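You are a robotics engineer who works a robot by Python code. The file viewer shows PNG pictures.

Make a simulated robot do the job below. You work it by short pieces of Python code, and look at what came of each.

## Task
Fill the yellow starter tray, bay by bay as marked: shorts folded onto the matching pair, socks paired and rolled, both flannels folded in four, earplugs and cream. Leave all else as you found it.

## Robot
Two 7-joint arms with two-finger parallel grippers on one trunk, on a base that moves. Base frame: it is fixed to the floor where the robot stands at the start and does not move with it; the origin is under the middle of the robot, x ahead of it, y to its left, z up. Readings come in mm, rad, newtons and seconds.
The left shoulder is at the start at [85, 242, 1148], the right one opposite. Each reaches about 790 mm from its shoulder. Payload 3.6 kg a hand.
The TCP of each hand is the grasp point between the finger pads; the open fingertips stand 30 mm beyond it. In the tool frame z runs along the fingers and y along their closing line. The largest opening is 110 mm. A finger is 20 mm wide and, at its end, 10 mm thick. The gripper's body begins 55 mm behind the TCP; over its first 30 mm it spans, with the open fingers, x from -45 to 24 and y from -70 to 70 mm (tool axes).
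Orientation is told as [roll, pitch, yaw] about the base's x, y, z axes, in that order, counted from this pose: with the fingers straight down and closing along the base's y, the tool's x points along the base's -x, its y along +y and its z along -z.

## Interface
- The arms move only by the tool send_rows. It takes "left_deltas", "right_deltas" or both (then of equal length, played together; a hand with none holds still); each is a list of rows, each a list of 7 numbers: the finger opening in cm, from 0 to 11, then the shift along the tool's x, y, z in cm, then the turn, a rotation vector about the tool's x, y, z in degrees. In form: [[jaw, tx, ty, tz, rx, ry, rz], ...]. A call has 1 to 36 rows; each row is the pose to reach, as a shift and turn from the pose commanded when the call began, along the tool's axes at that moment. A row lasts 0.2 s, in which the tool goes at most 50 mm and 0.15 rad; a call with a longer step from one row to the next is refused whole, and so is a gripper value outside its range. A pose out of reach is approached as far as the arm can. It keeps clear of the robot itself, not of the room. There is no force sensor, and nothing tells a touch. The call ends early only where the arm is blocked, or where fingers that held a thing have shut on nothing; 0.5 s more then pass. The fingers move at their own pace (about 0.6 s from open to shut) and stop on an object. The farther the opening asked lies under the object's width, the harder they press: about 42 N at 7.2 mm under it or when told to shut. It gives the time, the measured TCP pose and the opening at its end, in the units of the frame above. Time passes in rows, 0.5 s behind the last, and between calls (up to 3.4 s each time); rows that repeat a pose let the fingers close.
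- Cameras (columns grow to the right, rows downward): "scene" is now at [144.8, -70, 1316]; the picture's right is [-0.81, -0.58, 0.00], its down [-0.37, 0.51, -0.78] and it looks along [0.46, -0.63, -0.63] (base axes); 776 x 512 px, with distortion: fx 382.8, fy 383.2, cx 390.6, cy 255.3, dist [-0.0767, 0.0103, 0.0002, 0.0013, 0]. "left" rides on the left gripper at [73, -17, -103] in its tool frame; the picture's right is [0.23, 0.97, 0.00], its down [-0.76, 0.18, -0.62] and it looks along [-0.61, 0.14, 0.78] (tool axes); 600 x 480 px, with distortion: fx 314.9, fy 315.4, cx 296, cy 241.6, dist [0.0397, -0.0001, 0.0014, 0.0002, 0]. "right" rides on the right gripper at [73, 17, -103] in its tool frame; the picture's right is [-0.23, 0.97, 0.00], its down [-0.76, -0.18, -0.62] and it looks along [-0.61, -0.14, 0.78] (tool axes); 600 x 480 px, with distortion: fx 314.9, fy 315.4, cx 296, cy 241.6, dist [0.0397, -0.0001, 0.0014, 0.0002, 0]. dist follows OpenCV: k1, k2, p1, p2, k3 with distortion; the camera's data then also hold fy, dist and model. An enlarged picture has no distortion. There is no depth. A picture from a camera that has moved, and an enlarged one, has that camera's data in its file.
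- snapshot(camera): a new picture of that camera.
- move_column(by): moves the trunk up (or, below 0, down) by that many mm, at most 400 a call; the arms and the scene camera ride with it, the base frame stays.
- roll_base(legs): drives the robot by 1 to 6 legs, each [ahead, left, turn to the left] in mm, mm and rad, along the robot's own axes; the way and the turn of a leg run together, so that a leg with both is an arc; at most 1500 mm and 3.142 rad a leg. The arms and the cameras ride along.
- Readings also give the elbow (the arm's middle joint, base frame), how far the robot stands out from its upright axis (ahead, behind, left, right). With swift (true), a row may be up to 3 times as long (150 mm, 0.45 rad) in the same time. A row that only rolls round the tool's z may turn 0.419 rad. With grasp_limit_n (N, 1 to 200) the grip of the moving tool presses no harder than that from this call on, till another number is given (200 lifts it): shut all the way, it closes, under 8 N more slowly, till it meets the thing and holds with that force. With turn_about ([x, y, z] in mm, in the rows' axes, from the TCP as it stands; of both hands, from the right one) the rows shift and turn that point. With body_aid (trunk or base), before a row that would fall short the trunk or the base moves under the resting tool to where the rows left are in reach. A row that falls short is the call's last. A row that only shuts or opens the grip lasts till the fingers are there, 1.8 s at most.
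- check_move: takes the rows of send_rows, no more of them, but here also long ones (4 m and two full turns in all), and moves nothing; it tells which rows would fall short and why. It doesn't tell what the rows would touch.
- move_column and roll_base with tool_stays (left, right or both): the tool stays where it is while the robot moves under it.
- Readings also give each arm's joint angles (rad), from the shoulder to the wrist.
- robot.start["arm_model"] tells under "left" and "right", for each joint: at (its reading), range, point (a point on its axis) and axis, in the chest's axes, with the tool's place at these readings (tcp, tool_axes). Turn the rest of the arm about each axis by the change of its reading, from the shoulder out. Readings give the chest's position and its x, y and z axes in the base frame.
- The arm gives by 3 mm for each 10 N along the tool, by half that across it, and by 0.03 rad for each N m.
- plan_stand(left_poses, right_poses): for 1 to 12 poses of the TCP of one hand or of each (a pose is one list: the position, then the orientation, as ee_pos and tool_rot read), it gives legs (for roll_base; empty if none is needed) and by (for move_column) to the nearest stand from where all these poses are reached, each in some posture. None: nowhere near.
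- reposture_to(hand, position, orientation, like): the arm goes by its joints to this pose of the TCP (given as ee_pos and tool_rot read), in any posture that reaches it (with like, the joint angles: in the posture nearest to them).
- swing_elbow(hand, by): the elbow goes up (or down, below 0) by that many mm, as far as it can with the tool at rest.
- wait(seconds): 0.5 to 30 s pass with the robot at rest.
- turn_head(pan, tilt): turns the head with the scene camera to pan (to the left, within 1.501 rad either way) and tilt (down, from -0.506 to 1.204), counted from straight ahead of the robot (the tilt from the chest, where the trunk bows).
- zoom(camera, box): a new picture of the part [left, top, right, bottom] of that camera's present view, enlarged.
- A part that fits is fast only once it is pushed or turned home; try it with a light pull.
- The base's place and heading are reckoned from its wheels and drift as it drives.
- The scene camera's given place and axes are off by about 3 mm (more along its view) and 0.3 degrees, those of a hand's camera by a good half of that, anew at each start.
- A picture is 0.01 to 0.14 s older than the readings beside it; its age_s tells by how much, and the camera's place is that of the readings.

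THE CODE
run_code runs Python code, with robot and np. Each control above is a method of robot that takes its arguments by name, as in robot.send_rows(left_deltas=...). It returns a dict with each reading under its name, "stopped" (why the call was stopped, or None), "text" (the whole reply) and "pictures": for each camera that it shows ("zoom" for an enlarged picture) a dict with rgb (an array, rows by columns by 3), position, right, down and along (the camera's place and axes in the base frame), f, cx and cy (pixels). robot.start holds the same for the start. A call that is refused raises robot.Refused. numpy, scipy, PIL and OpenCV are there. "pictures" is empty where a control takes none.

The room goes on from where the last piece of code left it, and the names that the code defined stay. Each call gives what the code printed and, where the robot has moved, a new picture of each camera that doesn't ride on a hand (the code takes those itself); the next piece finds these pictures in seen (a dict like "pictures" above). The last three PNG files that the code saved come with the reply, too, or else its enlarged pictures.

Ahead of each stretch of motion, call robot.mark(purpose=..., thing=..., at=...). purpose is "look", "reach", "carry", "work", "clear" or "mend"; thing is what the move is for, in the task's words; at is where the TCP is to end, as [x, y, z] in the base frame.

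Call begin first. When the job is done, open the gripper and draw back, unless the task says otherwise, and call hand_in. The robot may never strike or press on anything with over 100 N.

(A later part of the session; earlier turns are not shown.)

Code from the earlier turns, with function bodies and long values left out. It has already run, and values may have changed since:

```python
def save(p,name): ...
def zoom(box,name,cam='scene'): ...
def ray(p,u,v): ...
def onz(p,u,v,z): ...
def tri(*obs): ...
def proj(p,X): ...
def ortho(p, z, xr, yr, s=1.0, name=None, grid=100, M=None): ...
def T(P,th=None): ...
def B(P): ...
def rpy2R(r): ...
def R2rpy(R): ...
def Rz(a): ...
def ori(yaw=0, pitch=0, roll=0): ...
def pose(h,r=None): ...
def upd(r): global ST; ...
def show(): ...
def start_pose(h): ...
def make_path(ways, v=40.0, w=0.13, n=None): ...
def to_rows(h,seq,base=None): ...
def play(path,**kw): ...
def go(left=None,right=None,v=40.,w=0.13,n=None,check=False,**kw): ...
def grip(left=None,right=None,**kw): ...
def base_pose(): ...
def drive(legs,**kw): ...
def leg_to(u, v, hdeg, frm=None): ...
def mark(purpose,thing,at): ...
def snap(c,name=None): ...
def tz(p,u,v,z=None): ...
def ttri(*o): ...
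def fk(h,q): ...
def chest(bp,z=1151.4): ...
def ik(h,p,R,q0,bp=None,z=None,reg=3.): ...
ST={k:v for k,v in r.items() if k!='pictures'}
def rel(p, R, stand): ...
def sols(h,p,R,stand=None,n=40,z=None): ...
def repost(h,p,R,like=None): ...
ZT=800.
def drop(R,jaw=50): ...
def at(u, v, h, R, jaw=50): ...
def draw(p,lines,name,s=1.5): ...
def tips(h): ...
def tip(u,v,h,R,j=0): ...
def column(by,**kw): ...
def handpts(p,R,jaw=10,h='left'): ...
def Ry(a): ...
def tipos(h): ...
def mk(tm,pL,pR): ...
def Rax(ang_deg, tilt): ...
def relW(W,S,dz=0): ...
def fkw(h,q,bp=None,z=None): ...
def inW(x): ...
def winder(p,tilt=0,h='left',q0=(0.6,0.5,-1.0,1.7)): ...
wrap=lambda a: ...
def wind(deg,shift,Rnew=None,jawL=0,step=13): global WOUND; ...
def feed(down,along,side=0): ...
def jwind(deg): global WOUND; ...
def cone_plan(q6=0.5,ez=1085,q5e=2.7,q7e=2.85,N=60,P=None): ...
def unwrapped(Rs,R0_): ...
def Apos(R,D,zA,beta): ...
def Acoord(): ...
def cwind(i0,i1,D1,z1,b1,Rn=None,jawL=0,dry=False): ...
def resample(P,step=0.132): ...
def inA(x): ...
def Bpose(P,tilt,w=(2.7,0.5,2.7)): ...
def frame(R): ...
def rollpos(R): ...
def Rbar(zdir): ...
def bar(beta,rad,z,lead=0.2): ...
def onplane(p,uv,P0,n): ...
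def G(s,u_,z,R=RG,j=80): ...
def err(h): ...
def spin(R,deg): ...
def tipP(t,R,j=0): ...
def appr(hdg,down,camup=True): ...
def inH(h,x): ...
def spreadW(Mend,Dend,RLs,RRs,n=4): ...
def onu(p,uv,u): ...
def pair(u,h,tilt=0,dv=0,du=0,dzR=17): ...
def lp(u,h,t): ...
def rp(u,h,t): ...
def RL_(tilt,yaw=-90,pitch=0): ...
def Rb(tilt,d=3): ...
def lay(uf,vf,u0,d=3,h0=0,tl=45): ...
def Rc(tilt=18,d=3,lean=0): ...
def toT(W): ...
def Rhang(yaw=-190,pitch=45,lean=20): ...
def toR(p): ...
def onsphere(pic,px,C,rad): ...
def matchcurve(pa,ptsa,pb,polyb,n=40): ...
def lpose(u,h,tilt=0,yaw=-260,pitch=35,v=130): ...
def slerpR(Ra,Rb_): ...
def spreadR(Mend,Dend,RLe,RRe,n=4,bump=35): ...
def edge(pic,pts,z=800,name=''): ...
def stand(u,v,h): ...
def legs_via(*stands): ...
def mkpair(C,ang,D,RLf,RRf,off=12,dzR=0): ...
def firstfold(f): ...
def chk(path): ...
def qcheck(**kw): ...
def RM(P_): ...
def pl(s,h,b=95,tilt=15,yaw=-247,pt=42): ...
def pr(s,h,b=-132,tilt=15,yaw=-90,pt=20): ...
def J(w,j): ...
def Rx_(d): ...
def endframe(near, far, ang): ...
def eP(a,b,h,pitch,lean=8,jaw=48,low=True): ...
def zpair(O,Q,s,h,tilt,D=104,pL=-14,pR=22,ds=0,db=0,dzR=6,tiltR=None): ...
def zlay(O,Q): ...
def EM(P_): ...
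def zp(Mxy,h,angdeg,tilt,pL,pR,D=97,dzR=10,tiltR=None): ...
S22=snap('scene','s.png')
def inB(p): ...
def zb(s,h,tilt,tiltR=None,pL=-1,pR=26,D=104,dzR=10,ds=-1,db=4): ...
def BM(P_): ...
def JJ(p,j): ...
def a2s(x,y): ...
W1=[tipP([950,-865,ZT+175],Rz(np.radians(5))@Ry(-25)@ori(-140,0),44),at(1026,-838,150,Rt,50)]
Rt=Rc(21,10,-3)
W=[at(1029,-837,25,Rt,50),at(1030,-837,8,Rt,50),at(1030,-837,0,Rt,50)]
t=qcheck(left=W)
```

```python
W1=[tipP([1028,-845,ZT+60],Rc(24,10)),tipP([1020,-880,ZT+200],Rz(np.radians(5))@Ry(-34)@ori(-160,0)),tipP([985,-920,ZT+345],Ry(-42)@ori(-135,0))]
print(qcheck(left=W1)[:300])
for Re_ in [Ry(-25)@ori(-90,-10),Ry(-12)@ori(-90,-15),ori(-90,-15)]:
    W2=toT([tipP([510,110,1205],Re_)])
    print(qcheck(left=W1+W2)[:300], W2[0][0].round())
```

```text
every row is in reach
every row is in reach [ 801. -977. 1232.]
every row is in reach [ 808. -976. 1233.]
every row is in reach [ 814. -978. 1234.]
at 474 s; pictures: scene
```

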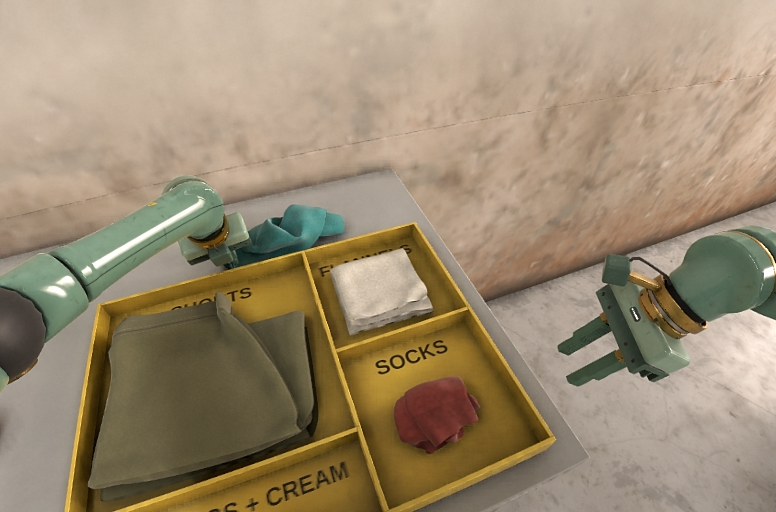

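```python
mark('carry','teal flannel',[808,-976,1335])
go(left=W1,v=32)
column(100)
Re_=Ry(-10)@ori(-90,-15)
W2=[tipP([930,-935,1292],Ry(-32)@ori(-125,-5))]+toT([tipP([510,110,1305],Re_)])
t=qcheck(left=W2,v=24); print(t[:300])
if t.startswith('every'): go(left=W2,v=24)
show()
s=snap('scene','s.png'); l=snap('left','l.png')
```

```text
every row is in reach
left [ 807.7 -976.5 1335.7] [  10.5  -14.7 -109.8] jaw 4.5 q [ 1.88  0.52 -1.23  1.49  2.48 -2.14  0.21] elb [ 711. -677. 1381.]
right [  599.4 -1291.   1035.9] [  -0.2   30.2 -109.7] jaw 34.3 q [ 0.92  1.16 -1.04  1.98 -1.87  1.4  -1.27] elb [  295. -1478.  1217.]
base [ 291.8 -938.1] -17.4 chest z 1303.5 t 482.1 out [550.0, 320.0, 450.0, 590.0] stopped None
at 483 s; pictures: scene, s.png, l.png
```

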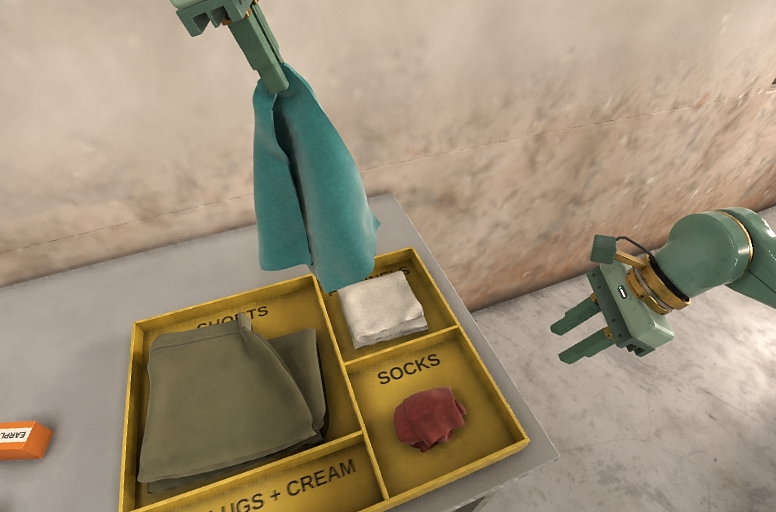

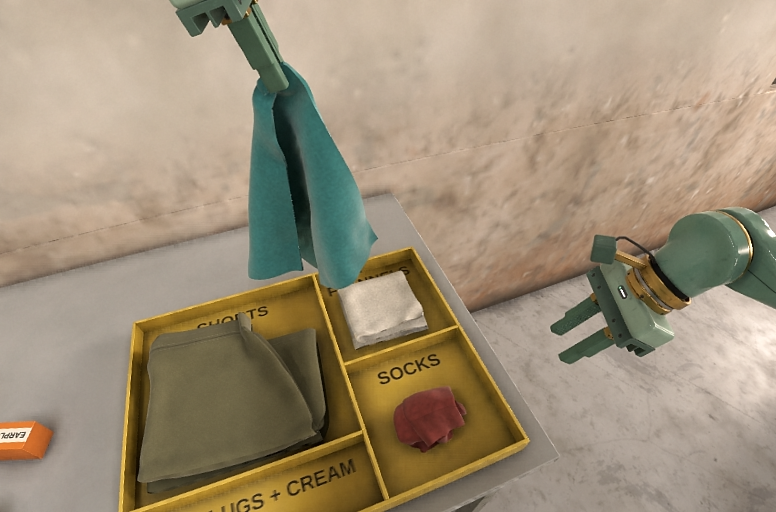

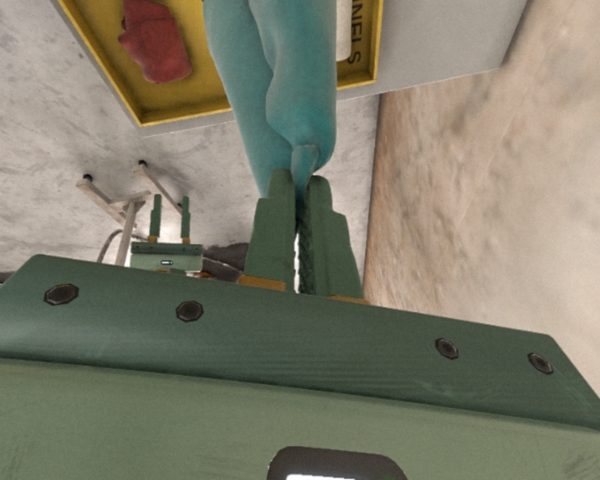

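```python
z=zoom([225,40,425,310],'z.png'); z1=zoom([320,190,420,300],'z1.png')
tl=tipos('left'); print(toR(tl))
for rad in (255,270,285):
    x=onsphere(s,(377,238),tl,rad); print(rad,None if x is None else [toR(p).round() for p in x])
```

```text
[ 510.08068476  110.05907596 1305.        ]
255 [array([ 276.,   10., 1318.]), array([ 541.,   22., 1068.])]
270 [array([ 261.,   10., 1332.]), array([ 556.,   22., 1054.])]
285 [array([ 247.,    9., 1345.]), array([ 570.,   23., 1040.])]
at 488 s; pictures: z.png, z1.png
```

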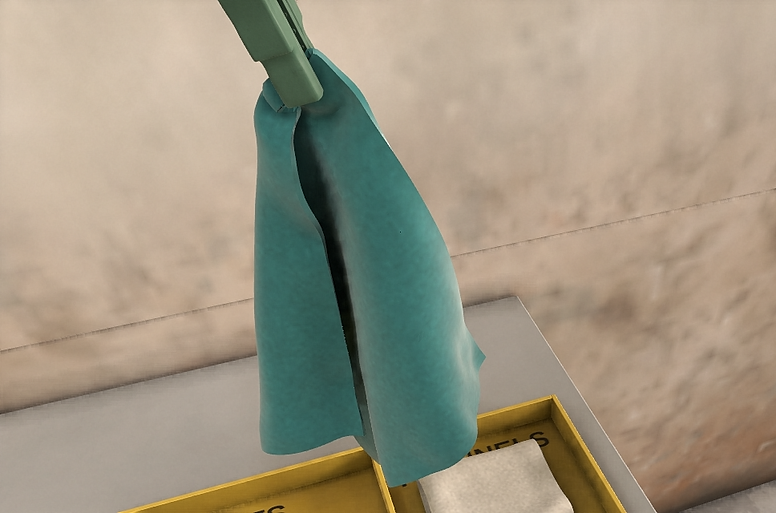

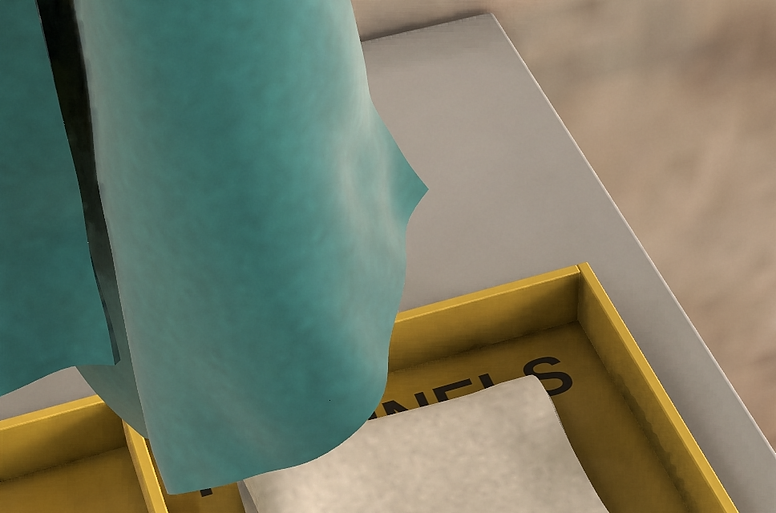

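```python
Re2=Rz(np.radians(-45))@Re_
WL=toT([tipP([520,108,1305],Rz(np.radians(-25))@Re_),tipP([530,105,1305],Re2)])
WR=toT([tipP([450,-160,1045],appr(88,35),36),tipP([495,-85,1078],appr(88,12),36)])
t=qcheck(left=WL,right=WR,v=22,w=0.07); print(t[:300])
if t.startswith('every'):
    mark('reach','teal flannel',list(WR[-1][0]))
    go(left=WL,right=WR,v=22,w=0.07)
    show()
    r=snap('right','r.png'); z=zoom([280,150,460,330],'z.png')
```

```text
every row is in reach
left [ 831.9 -987.9 1335.1] [  10.2  -14.9 -154.8] jaw 4.5 q [ 1.82  0.34 -1.12  1.08  2.75 -2.48 -0.51] elb [ 716. -732. 1372.]
right [  728.8 -1194.3  1084.3] [   1.9   77.8 -107.5] jaw 37.1 q [ 0.77  0.69 -0.78  1.5  -1.27  1.23 -1.71] elb [  379. -1407.  1122.]
base [ 291.8 -938.1] -17.4 chest z 1303.5 t 492.9 out [600.0, 320.0, 400.0, 500.0] stopped None
at 494 s; pictures: scene, r.png, z.png
```

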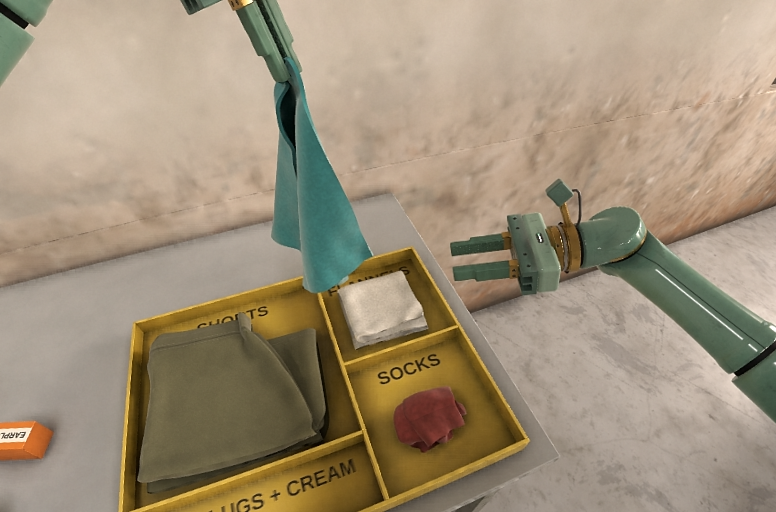

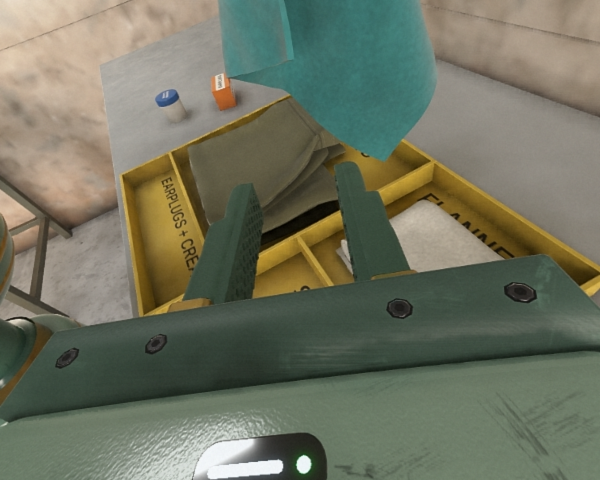

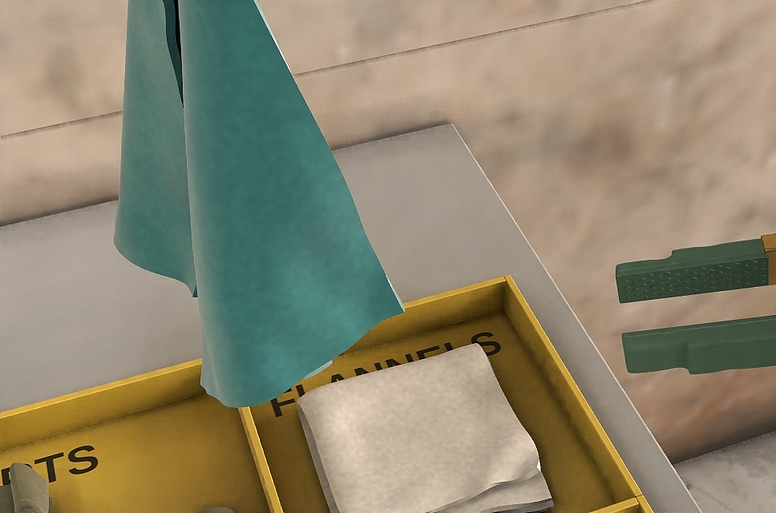

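```python
r1=zoom([200,0,360,128],'r1.png','right'); z=zoom([290,200,410,310],'z.png')
```

```text
at 496 s; pictures: r1.png, z.png
```

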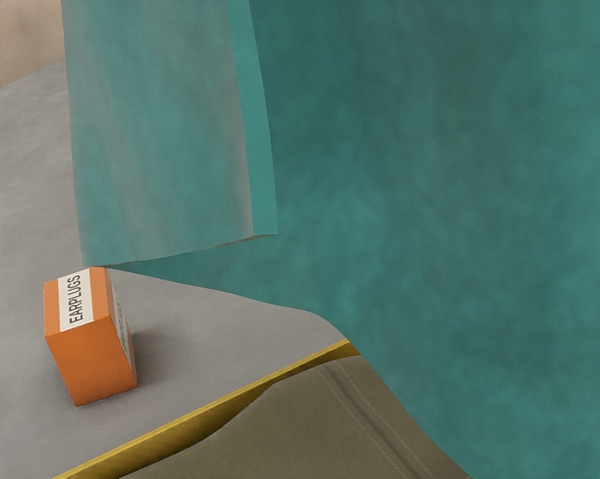

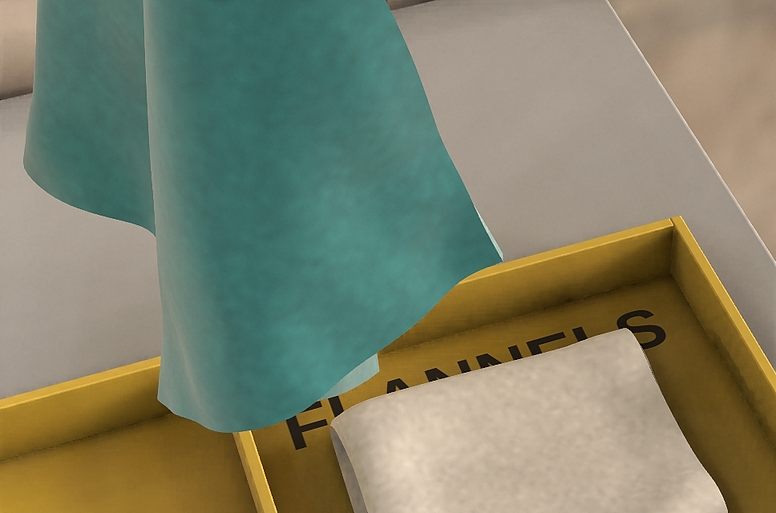

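```python
Pc,e=ttri((r1,263,236),(z,502,261)); print('corner',toR(Pc).round(1),e,np.linalg.norm(Pc-tipos('left')))
for P_,e in matchcurve(r1,[(220,245),(170,256),(120,264),(85,265)],z,[(502,261),(460,283),(420,325),(380,355),(320,400),(260,430),(215,431),(160,400)],14): print('low',toR(P_).round(1),e)
for P_,e in matchcurve(r1,[(260,170),(252,90),(240,5)],z,[(502,261),(478,210),(440,135),(385,0)],25): print('side',toR(P_).round(1),e)
r2=zoom([200,0,360,128],'r2.png','right')
```

```text
corner [ 487.4   25.  1089.9] [3.6, 3.6] 233.41461642531772
low [ 481.5   24.1 1092.6] [1.1, 1.1]
low [ 471.    38.1 1088.7] [0.1, 0.1]
low [ 459.6   48.3 1085.9] [0.0, 0.0]
low [ 450.7   58.7 1083.7] [0.1, 0.1]
side [ 492.    30.6 1101.2] [0.1, 0.1]
side [ 493.9   34.8 1111.9] [0.2, 0.2]
side [ 495.1   38.8 1122.9] [0.1, 0.1]
at 496 s; pictures: r2.png
```

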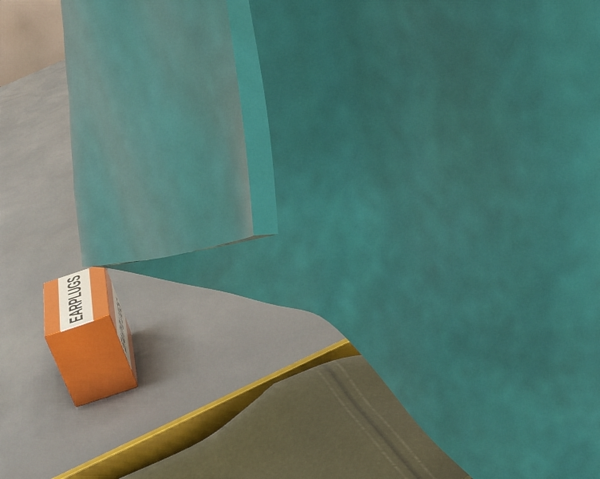

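```python
WR=toT([tipP([505,-25,1112],appr(104,12),40),tipP([494,15,1112],appr(110,12),40),tipP([481,50,1106],appr(110,12),40)])
t=qcheck(right=WR,v=24); print(t[:300])
if t.startswith('every'):
    go(right=WR,v=24)
    r=snap('right','r.png'); z=zoom([300,190,420,300],'z.png')
```

```text
every row is in reach
at 498 s; pictures: scene, r.png, z.png
```

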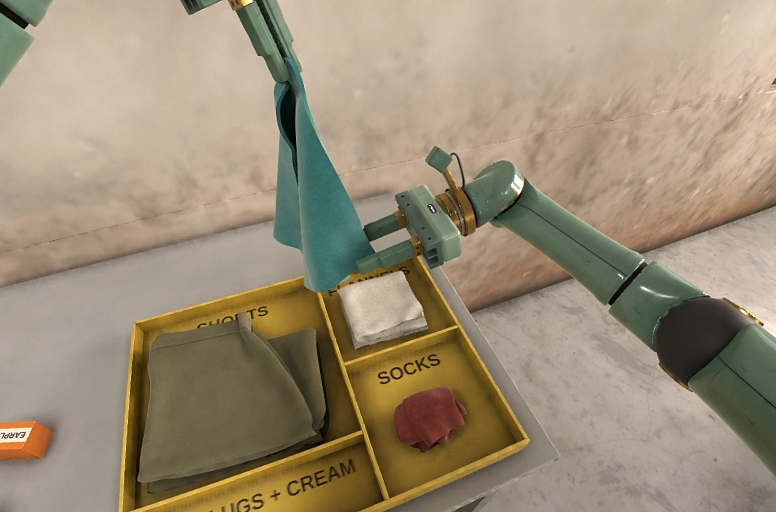

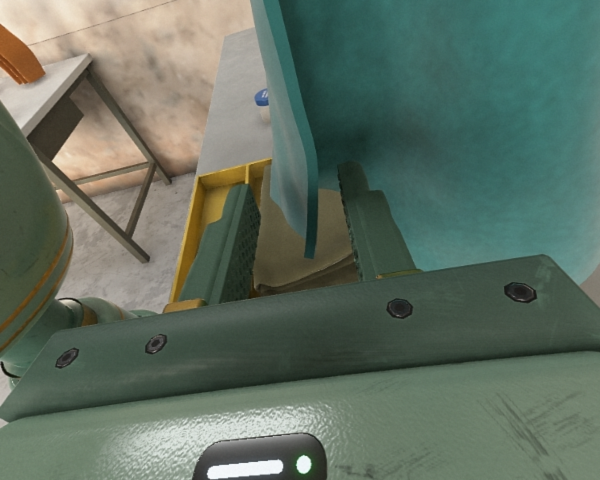

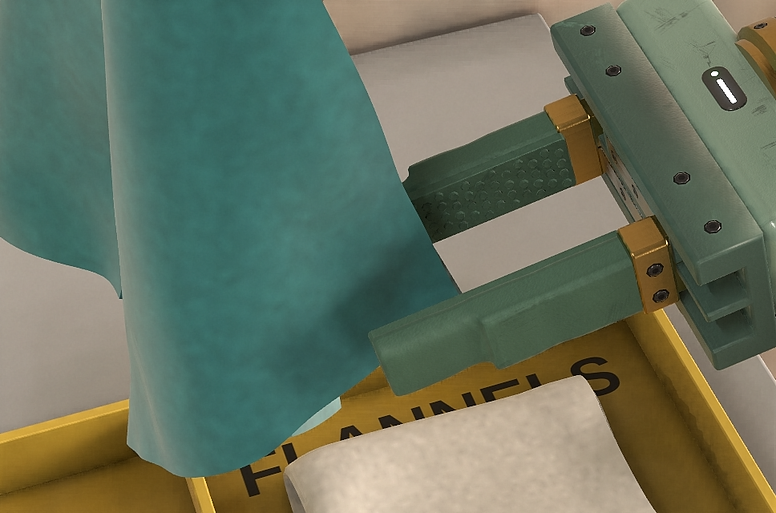

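```python
grip(right=0); print(ST['right_gripper_width'])
WL,WR=spreadR([455,10,1195],213,ori(-90,-42),ori(-90,20),bump=30)
t=qcheck(left=WL,right=WR,v=26,w=0.1); print(t[:300])
if t.startswith('every') and ST['right_gripper_width']>1.5:
    mark('work','teal flannel',list(WR[-1][0]))
    go(left=WL,right=WR,v=26,w=0.1)
    show(); print(err('left'),err('right'))
    z=zoom([200,130,540,390],'z.png')
```

```text
2.8
D0 212.19566442319226
every row is in reach
left [ 765.6 -943.1 1219.3] [ 1.000e-01 -4.160e+01 -1.075e+02] jaw 4.5 q [ 1.28  0.81 -0.91  1.84  2.36 -1.7  -0.08] elb [ 686. -586. 1242.]
right [  693.7 -1175.2  1223.5] [   0.4   19.9 -107. ] jaw 2.8 q [ 1.68  0.66 -1.32  1.77 -1.91  1.83 -1.02] elb [  462. -1419.  1326.]
base [ 291.8 -938.1] -17.4 chest z 1307.5 t 501.9 out [510.0, 320.0, 530.0, 480.0] stopped None
[-1.2  0.4  2. ] [-0.5  0.6  0.3]
at 503 s; pictures: scene, z.png
```

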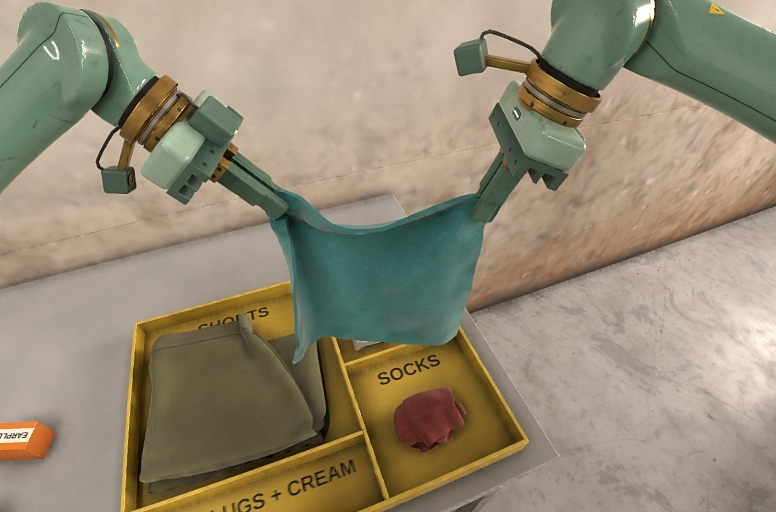

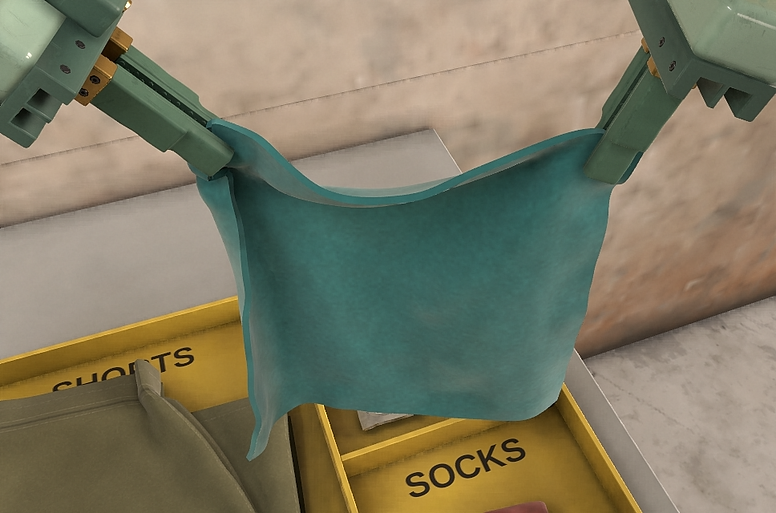

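```python
WL=toT([tipP([455,10+114.5,1195],ori(-90,-42))]);WR=toT([tipP([455,10-114.5,1195],ori(-90,20))])
go(left=WL,right=WR,v=4)
print(err('left'),err('right'))
z=zoom([200,130,540,390],'z.png'); l=snap('left','l.png'); r=snap('right','r.png')
```

```text
[-1.1  0.2  2.5] [-0.5  1.4 -0.2]
at 506 s; pictures: scene, z.png, l.png, r.png
```

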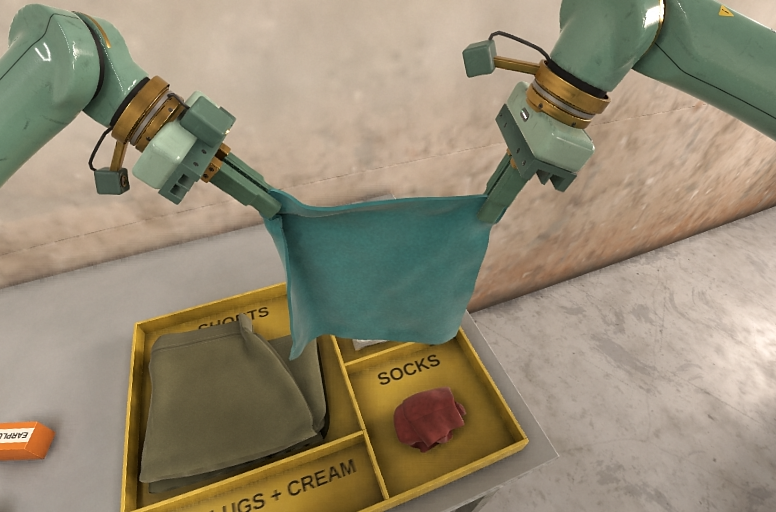

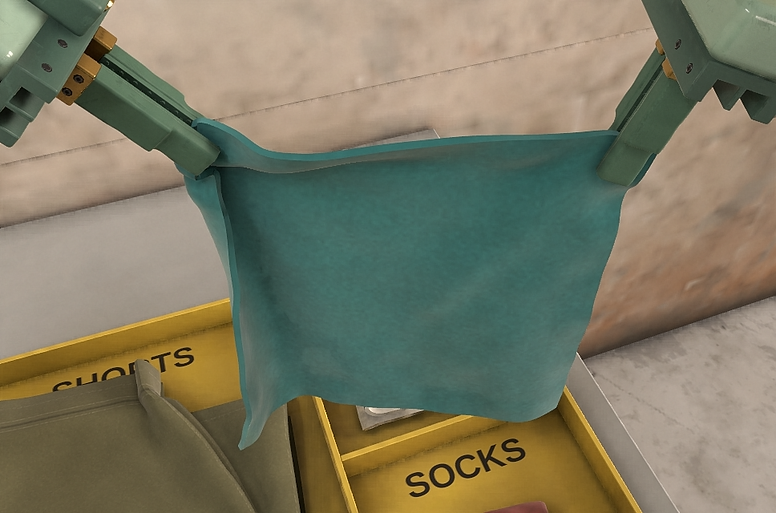

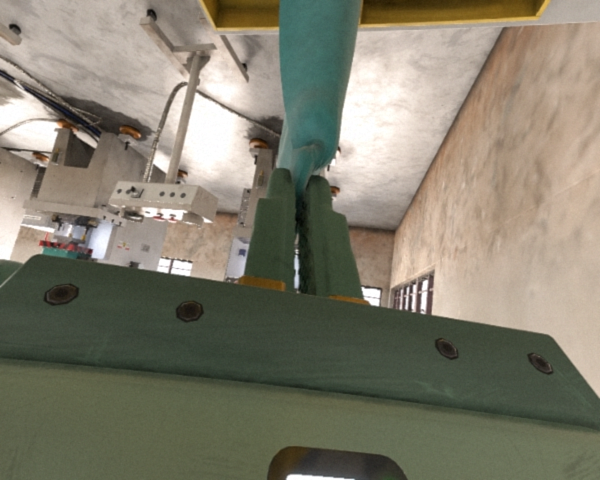

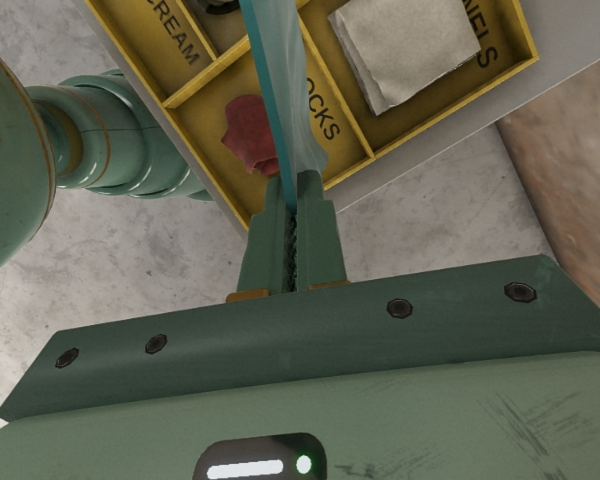

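```python
s=seen['scene']
edge(S22,[(557,458),(447,280)],name='right edge')
edge(S22,[(432,511),(557,458)],name='near edge')
edge(S22,[(0,287),(340,205)],name='far edge')
c=tz(S22,557,458,800)
REG=[c[:2],np.array([458.,-1290.]),3.2]; print(REG,base_pose())
s1=stand(272,-880,0); s2=stand(276,-70,0)
L_=legs_via(s1,s2); print(np.round(s1),np.round(s2),np.round(L_,3))
```

```text
right edge [[503.0, -1285.0], [909.0, -1265.0]] hdg 2.8
near edge [[498.0, -1064.0], [503.0, -1285.0]] hdg -88.7
far edge [[1208.0, -235.0], [1250.0, -1092.0]] hdg -87.2
[array([  503. , -1284.7]), array([  458., -1290.]), 3.2] (np.float64(291.7615113705522), np.float64(-938.1495778833838), -0.303)
[ 294. -886.    3.] [253. -77.   3.] [[-3.8610e+00  5.2635e+01  3.5900e-01]
 [ 4.0000e+00  8.1000e+02  0.0000e+00]]
at 506 s; pictures: none, as the robot has not moved
```

```python
REG[2]=2.9
s1=stand(270,-880,0); s2=stand(272,-70,0)
L_=legs_via(s1,s2); assert abs(L_[1][2])<0.01 and abs(L_[1][0])<20
mark('carry','teal flannel',[710,-160,1222])
drive(L_)
show()
S23=snap('scene','s.png')
```

```text
left [ 698.7  103.3 1219.5] [  0.  -41.8 -85.9] jaw 4.5 q [ 1.27  0.83 -0.9   1.84  2.37 -1.7  -0.09] elb [ 492.  404. 1243.]
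right [ 717.8 -154.9 1222.7] [  0.4  20.  -85.9] jaw 2.8 q [ 1.68  0.69 -1.32  1.78 -1.91  1.83 -1.03] elb [ 587. -464. 1325.]
base [260.5 -68.6] 3.8 chest z 1307.6 t 512.9 out [510.0, 320.0, 540.0, 490.0] stopped None
at 514 s; pictures: scene, s.png
```

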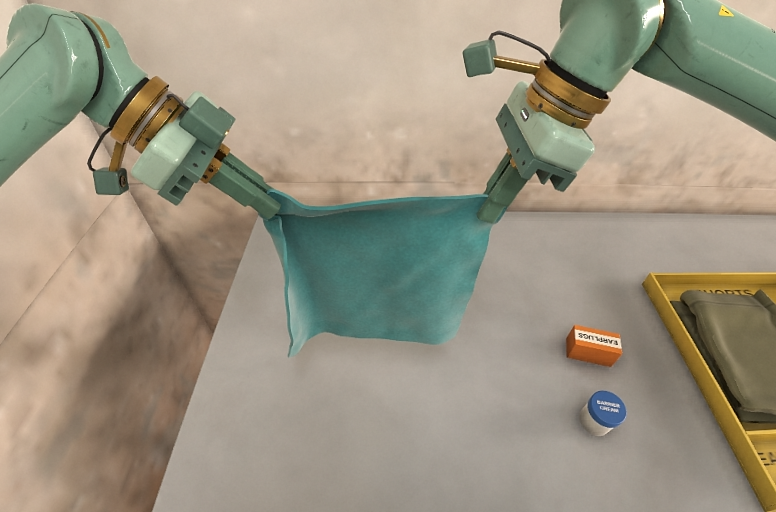

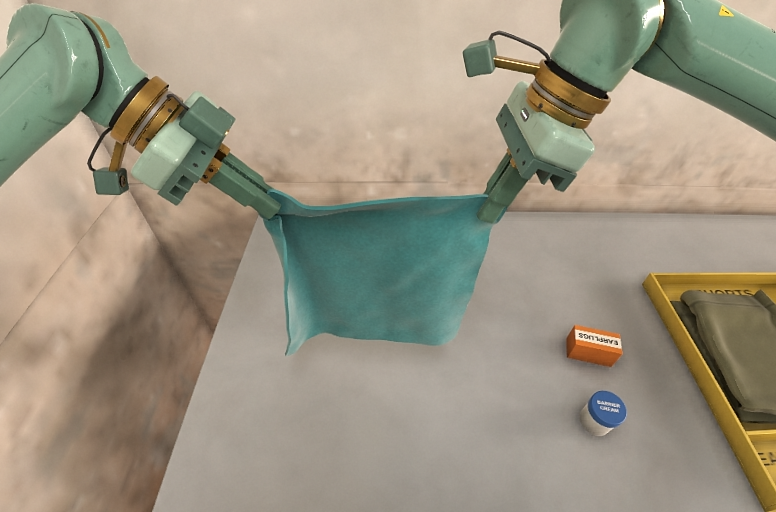

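```python
edge(S23,[(258,213),(775,214)],name='far edge'); edge(S23,[(153,511),(258,213)],name='left edge')
f=mkpair((455,65),8,230,ori(-90,-42),ori(-90,20),off=14,dzR=4)
def lay1(f): return [f(-70,345),f(-112,305),f(-92,275),f(-50,245,0,tiltR=3),f(10,200,3,tiltR=8),f(80,140,8,tiltR=16),f(150,90,14,tiltR=24)]
P=lay1(f)+[f(190,88,18,tiltR=28),f(60,90,15,tiltR=18),f(-40,28,15,tiltR=15)]
print(qcheck(left=[p[0] for p in P],right=[p[1] for p in P],v=28)[:600])
```

```text
far edge [[1161.0, 356.0], [1265.0, -1136.0]] hdg -86.0
left edge [[457.0, 310.0], [1161.0, 356.0]] hdg 3.7
every row is in reach
at 514 s; pictures: scene
```

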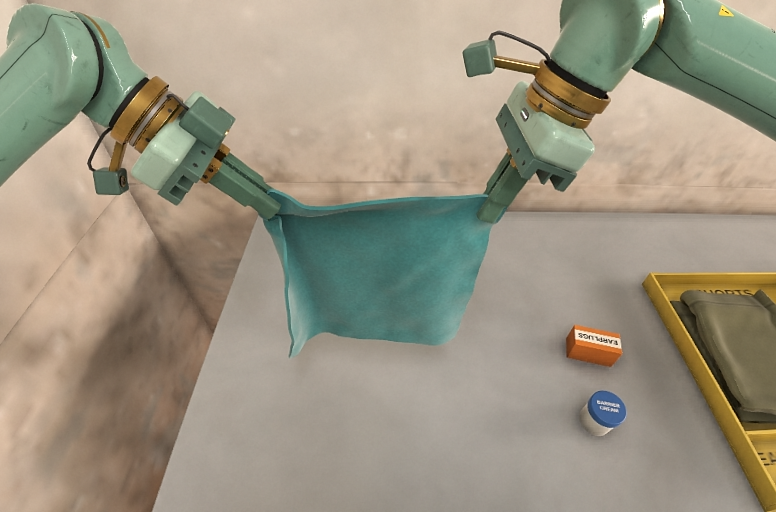

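```python
P=lay1(f)
mark('work','teal flannel',list(P[-1][1][0]))
go(left=[p[0] for p in P],right=[p[1] for p in P],v=24)
show(); print(err('left'),err('right')); print([x for x in ST['text'].split('\n') if 'reach' in x])
z=zoom([190,240,490,460],'z.png')
o=ortho(z,804,(320,680),(-160,280),2.2,'o.png',M=RM,grid=50)
```

```text
left [827.1 175.1 911.8] [ 18.3 -40.5 -90.4] jaw 4.5 q [ 0.83  0.5  -0.8   0.97  1.88 -1.18 -1.22] elb [ 488.  323. 1116.]
right [874.2 -80.9 919.6] [ 25.2  18.3 -69.4] jaw 2.8 q [ 1.14  0.22 -1.4   0.9  -2.09  0.93 -1.42] elb [ 596. -328. 1166.]
base [260.6 -68.7] 3.9 chest z 1307.6 t 519.2 out [650.0, 320.0, 450.0, 350.0] stopped None
[-0.   0.8  0.2] [-0.1  0.9 -0.2]
[]
at 519 s; pictures: scene, z.png, o.png
```

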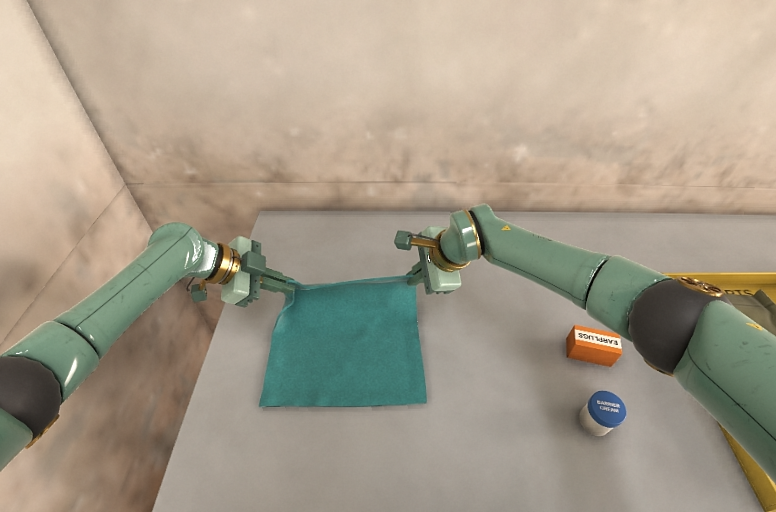

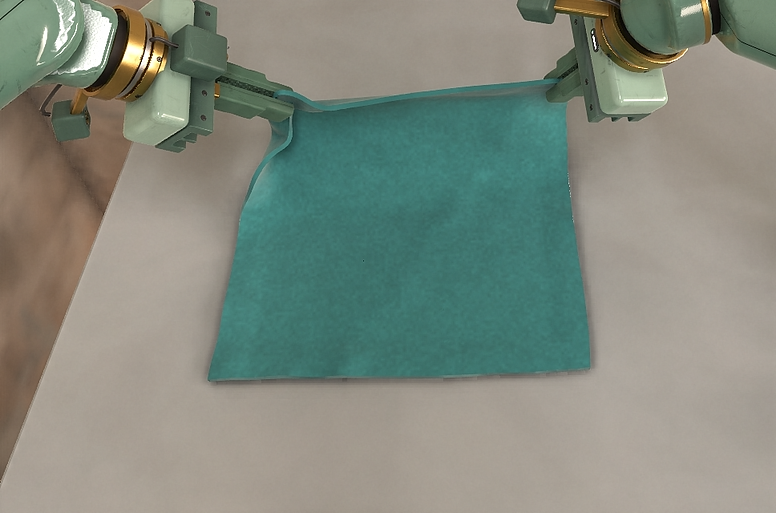

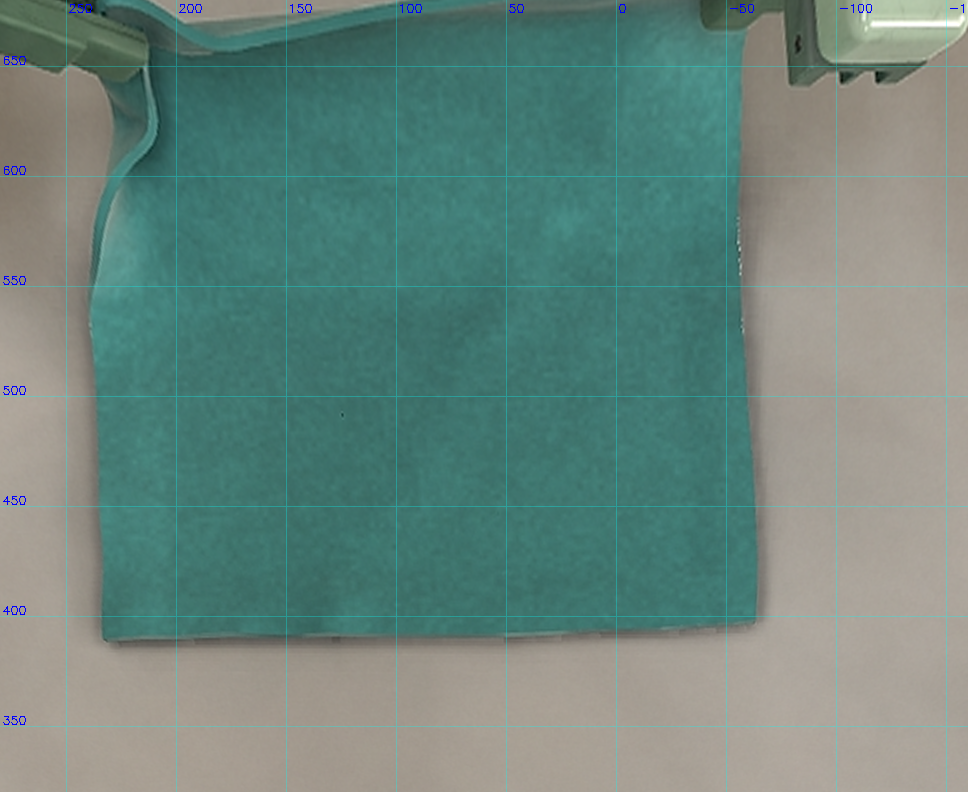

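```python
cl,cr=np.array([389.,233,0]),np.array([397.,-63,0]); mid=(cl+cr)/2
an=np.radians(1.7);a_=np.array([np.cos(an),np.sin(an),0]);b_=np.array([-a_[1],a_[0],0]);Q5=Rz(an)
for h in ('left','right'):
    t_=toR(tipos(h))-mid; print(h,(t_@a_).round(1),(t_@b_).round(1),t_[2]-800)
z1=zoom([265,260,325,320],'z1.png'); z2=zoom([385,250,445,300],'z2.png')
```

```text
left 199.7 93.9 90.0
right 224.5 -134.7 94.00000000000011
at 519 s; pictures: z1.png, z2.png
```

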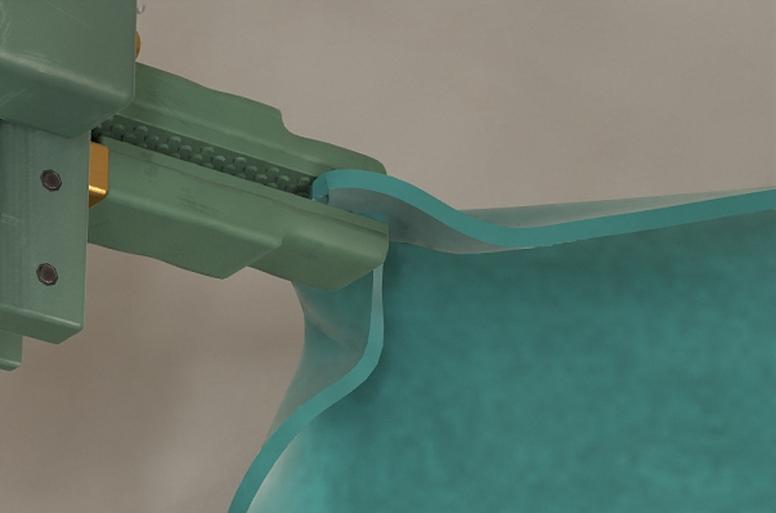

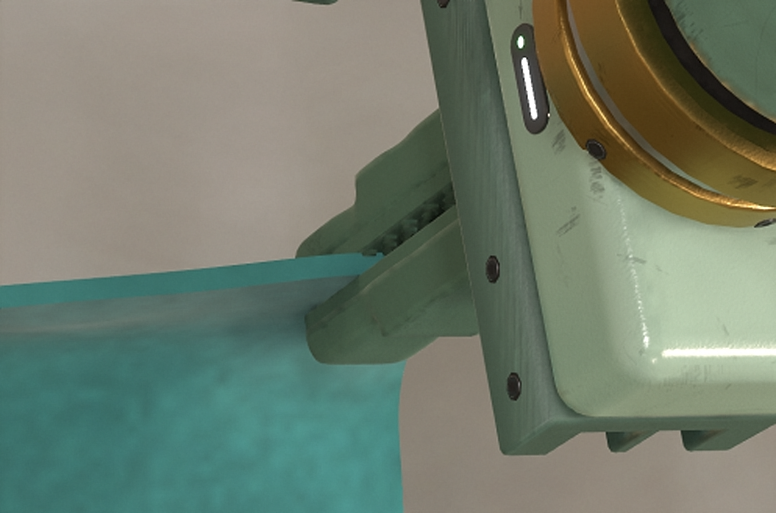

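```python
def pl(s,h,b=94,tilt=15,yaw=-90,pt=-42): return toT([tipP(mid+a_*s+b_*b+[0,0,ZT+h],Q5@Ry(-tilt)@ori(yaw,pt))])[0]
def pr(s,h,b=-134,tilt=15,yaw=-90,pt=20): return toT([tipP(mid+a_*s+b_*b+[0,0,ZT+h],Q5@Ry(-tilt)@ori(yaw,pt))])[0]
WL=[pl(160,102),pl(110,88),pl(74,55),pl(60,36)]
WR=[pr(170,108,tilt=20),pr(114,95,tilt=18),pr(76,62),pr(61,43)]
t=qcheck(left=WL+[pl(35,24,tilt=20)],right=WR+[pr(35,30)],v=22); print(t[:300])
if t.startswith('every'):
    mark('work','teal flannel',list(WR[-1][0]))
    go(left=WL,right=WR,v=22)
    show(); print(err('left'),err('right'))
    z=zoom([220,280,480,450],'z.png')
    o=ortho(z,808,(340,600),(-130,280),2.3,'o.png',M=RM,grid=50)
    l=snap('left','l.png')
```

```text
every row is in reach
left [689.2 162.8 856.8] [ 19.6 -40.5 -97.2] jaw 4.5 q [ 0.44  0.74 -0.78  1.46  1.78 -0.99 -1.25] elb [ 381.  378. 1086.]
right [714.1 -94.7 870.1] [ 16.   19.2 -79.2] jaw 2.8 q [ 0.97  0.49 -1.52  1.57 -2.54  1.05 -0.75] elb [ 553. -412. 1130.]
base [260.6 -68.7] 3.9 chest z 1308.2 t 521.7 out [490.0, 320.0, 520.0, 430.0] stopped None
[-0.6  1.2 -0.7] [-0.3  0.9 -0.1]
at 522 s; pictures: scene, z.png, o.png, l.png
```

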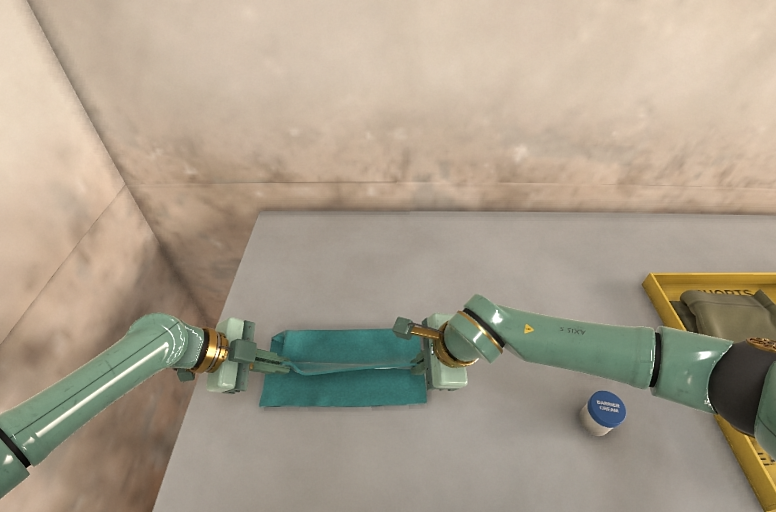

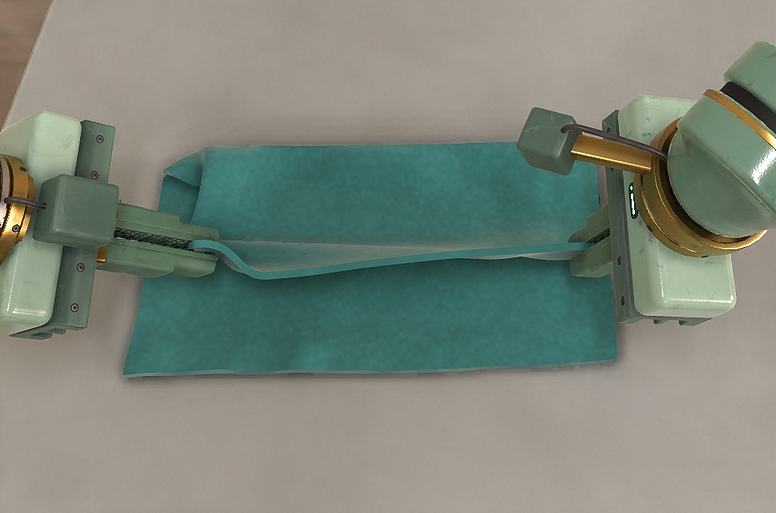

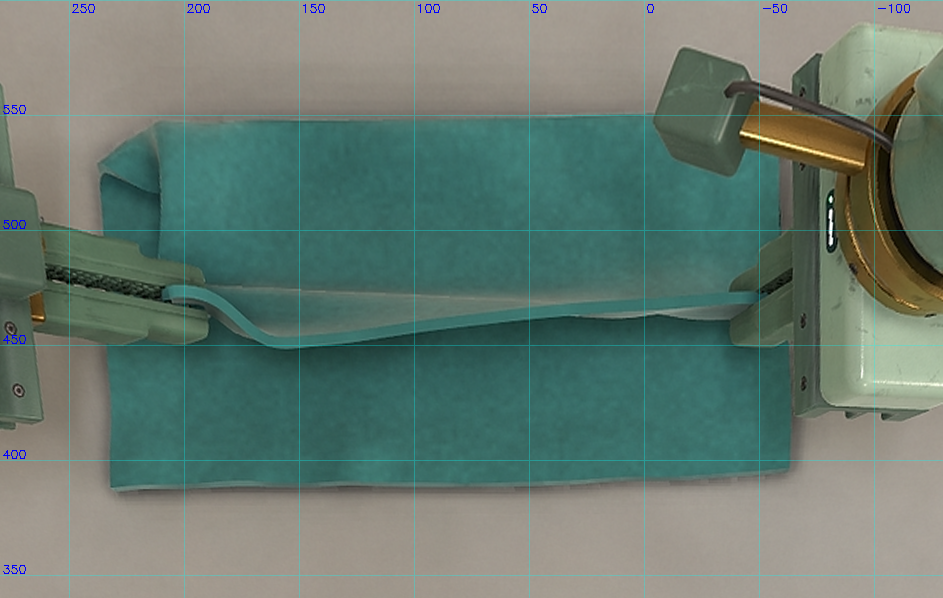

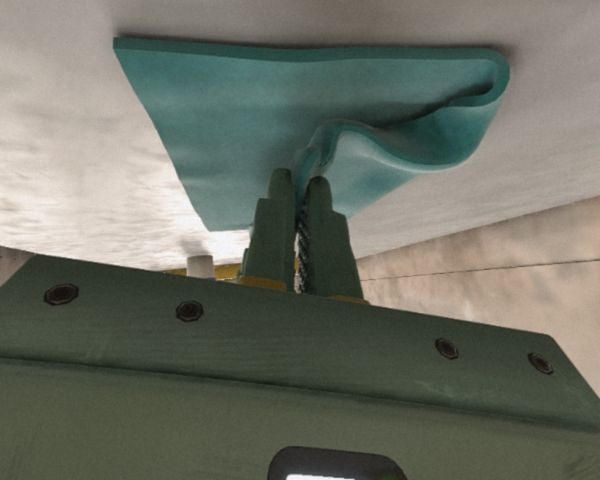

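```python
WL0=[pl(42,36,b=96,tilt=20)];WR0=[pr(42,36,b=-132,tilt=16)]
WL1=[J(pl(28,44,b=108,tilt=20),28),J(pl(10,72,b=135,tilt=15,yaw=-100,pt=-32),28),J(pl(40,135,b=140,tilt=5,yaw=-130,pt=-12),35)]
WR1=[J(pr(20,38,b=-135,tilt=15),22),J(pr(-2,62,b=-145,tilt=12),22),J(pr(10,125,b=-150,tilt=8,yaw=-115),35)]
t=qcheck(left=WL0+WL1,right=WR0+WR1,v=25); print(t[:300])
if t.startswith('every'):
    go(left=WL0,right=WR0,v=12)
    mark('clear','teal flannel',list(WR1[-1][0]))
    grip(left=28,right=22)
    go(left=WL1,right=WR1,v=25)
    show(); print([x for x in ST['text'].split('\n') if 'reach' in x])
    z=zoom([220,280,480,450],'z.png')
    o=ortho(z,808,(340,600),(-130,280),2.3,'o.png',M=RM,grid=50)
    l=snap('left','l.png')
```

```text
every row is in reach
left [673.9 191.9 964.6] [   3.9   -8.8 -125.2] jaw 34.3 q [ 0.88  0.82 -1.04  1.77  1.8  -1.82 -0.87] elb [ 450.  399. 1159.]
right [ 663.6 -115.2  952.6] [   7.9   23.1 -106.6] jaw 33.9 q [ 0.96  0.65 -1.4   2.   -2.74  1.39 -0.23] elb [ 539. -456. 1145.]
base [260.6 -68.7] 3.9 chest z 1308.2 t 525.9 out [490.0, 320.0, 530.0, 470.0] stopped None
[]
at 526 s; pictures: scene, z.png, o.png, l.png
```

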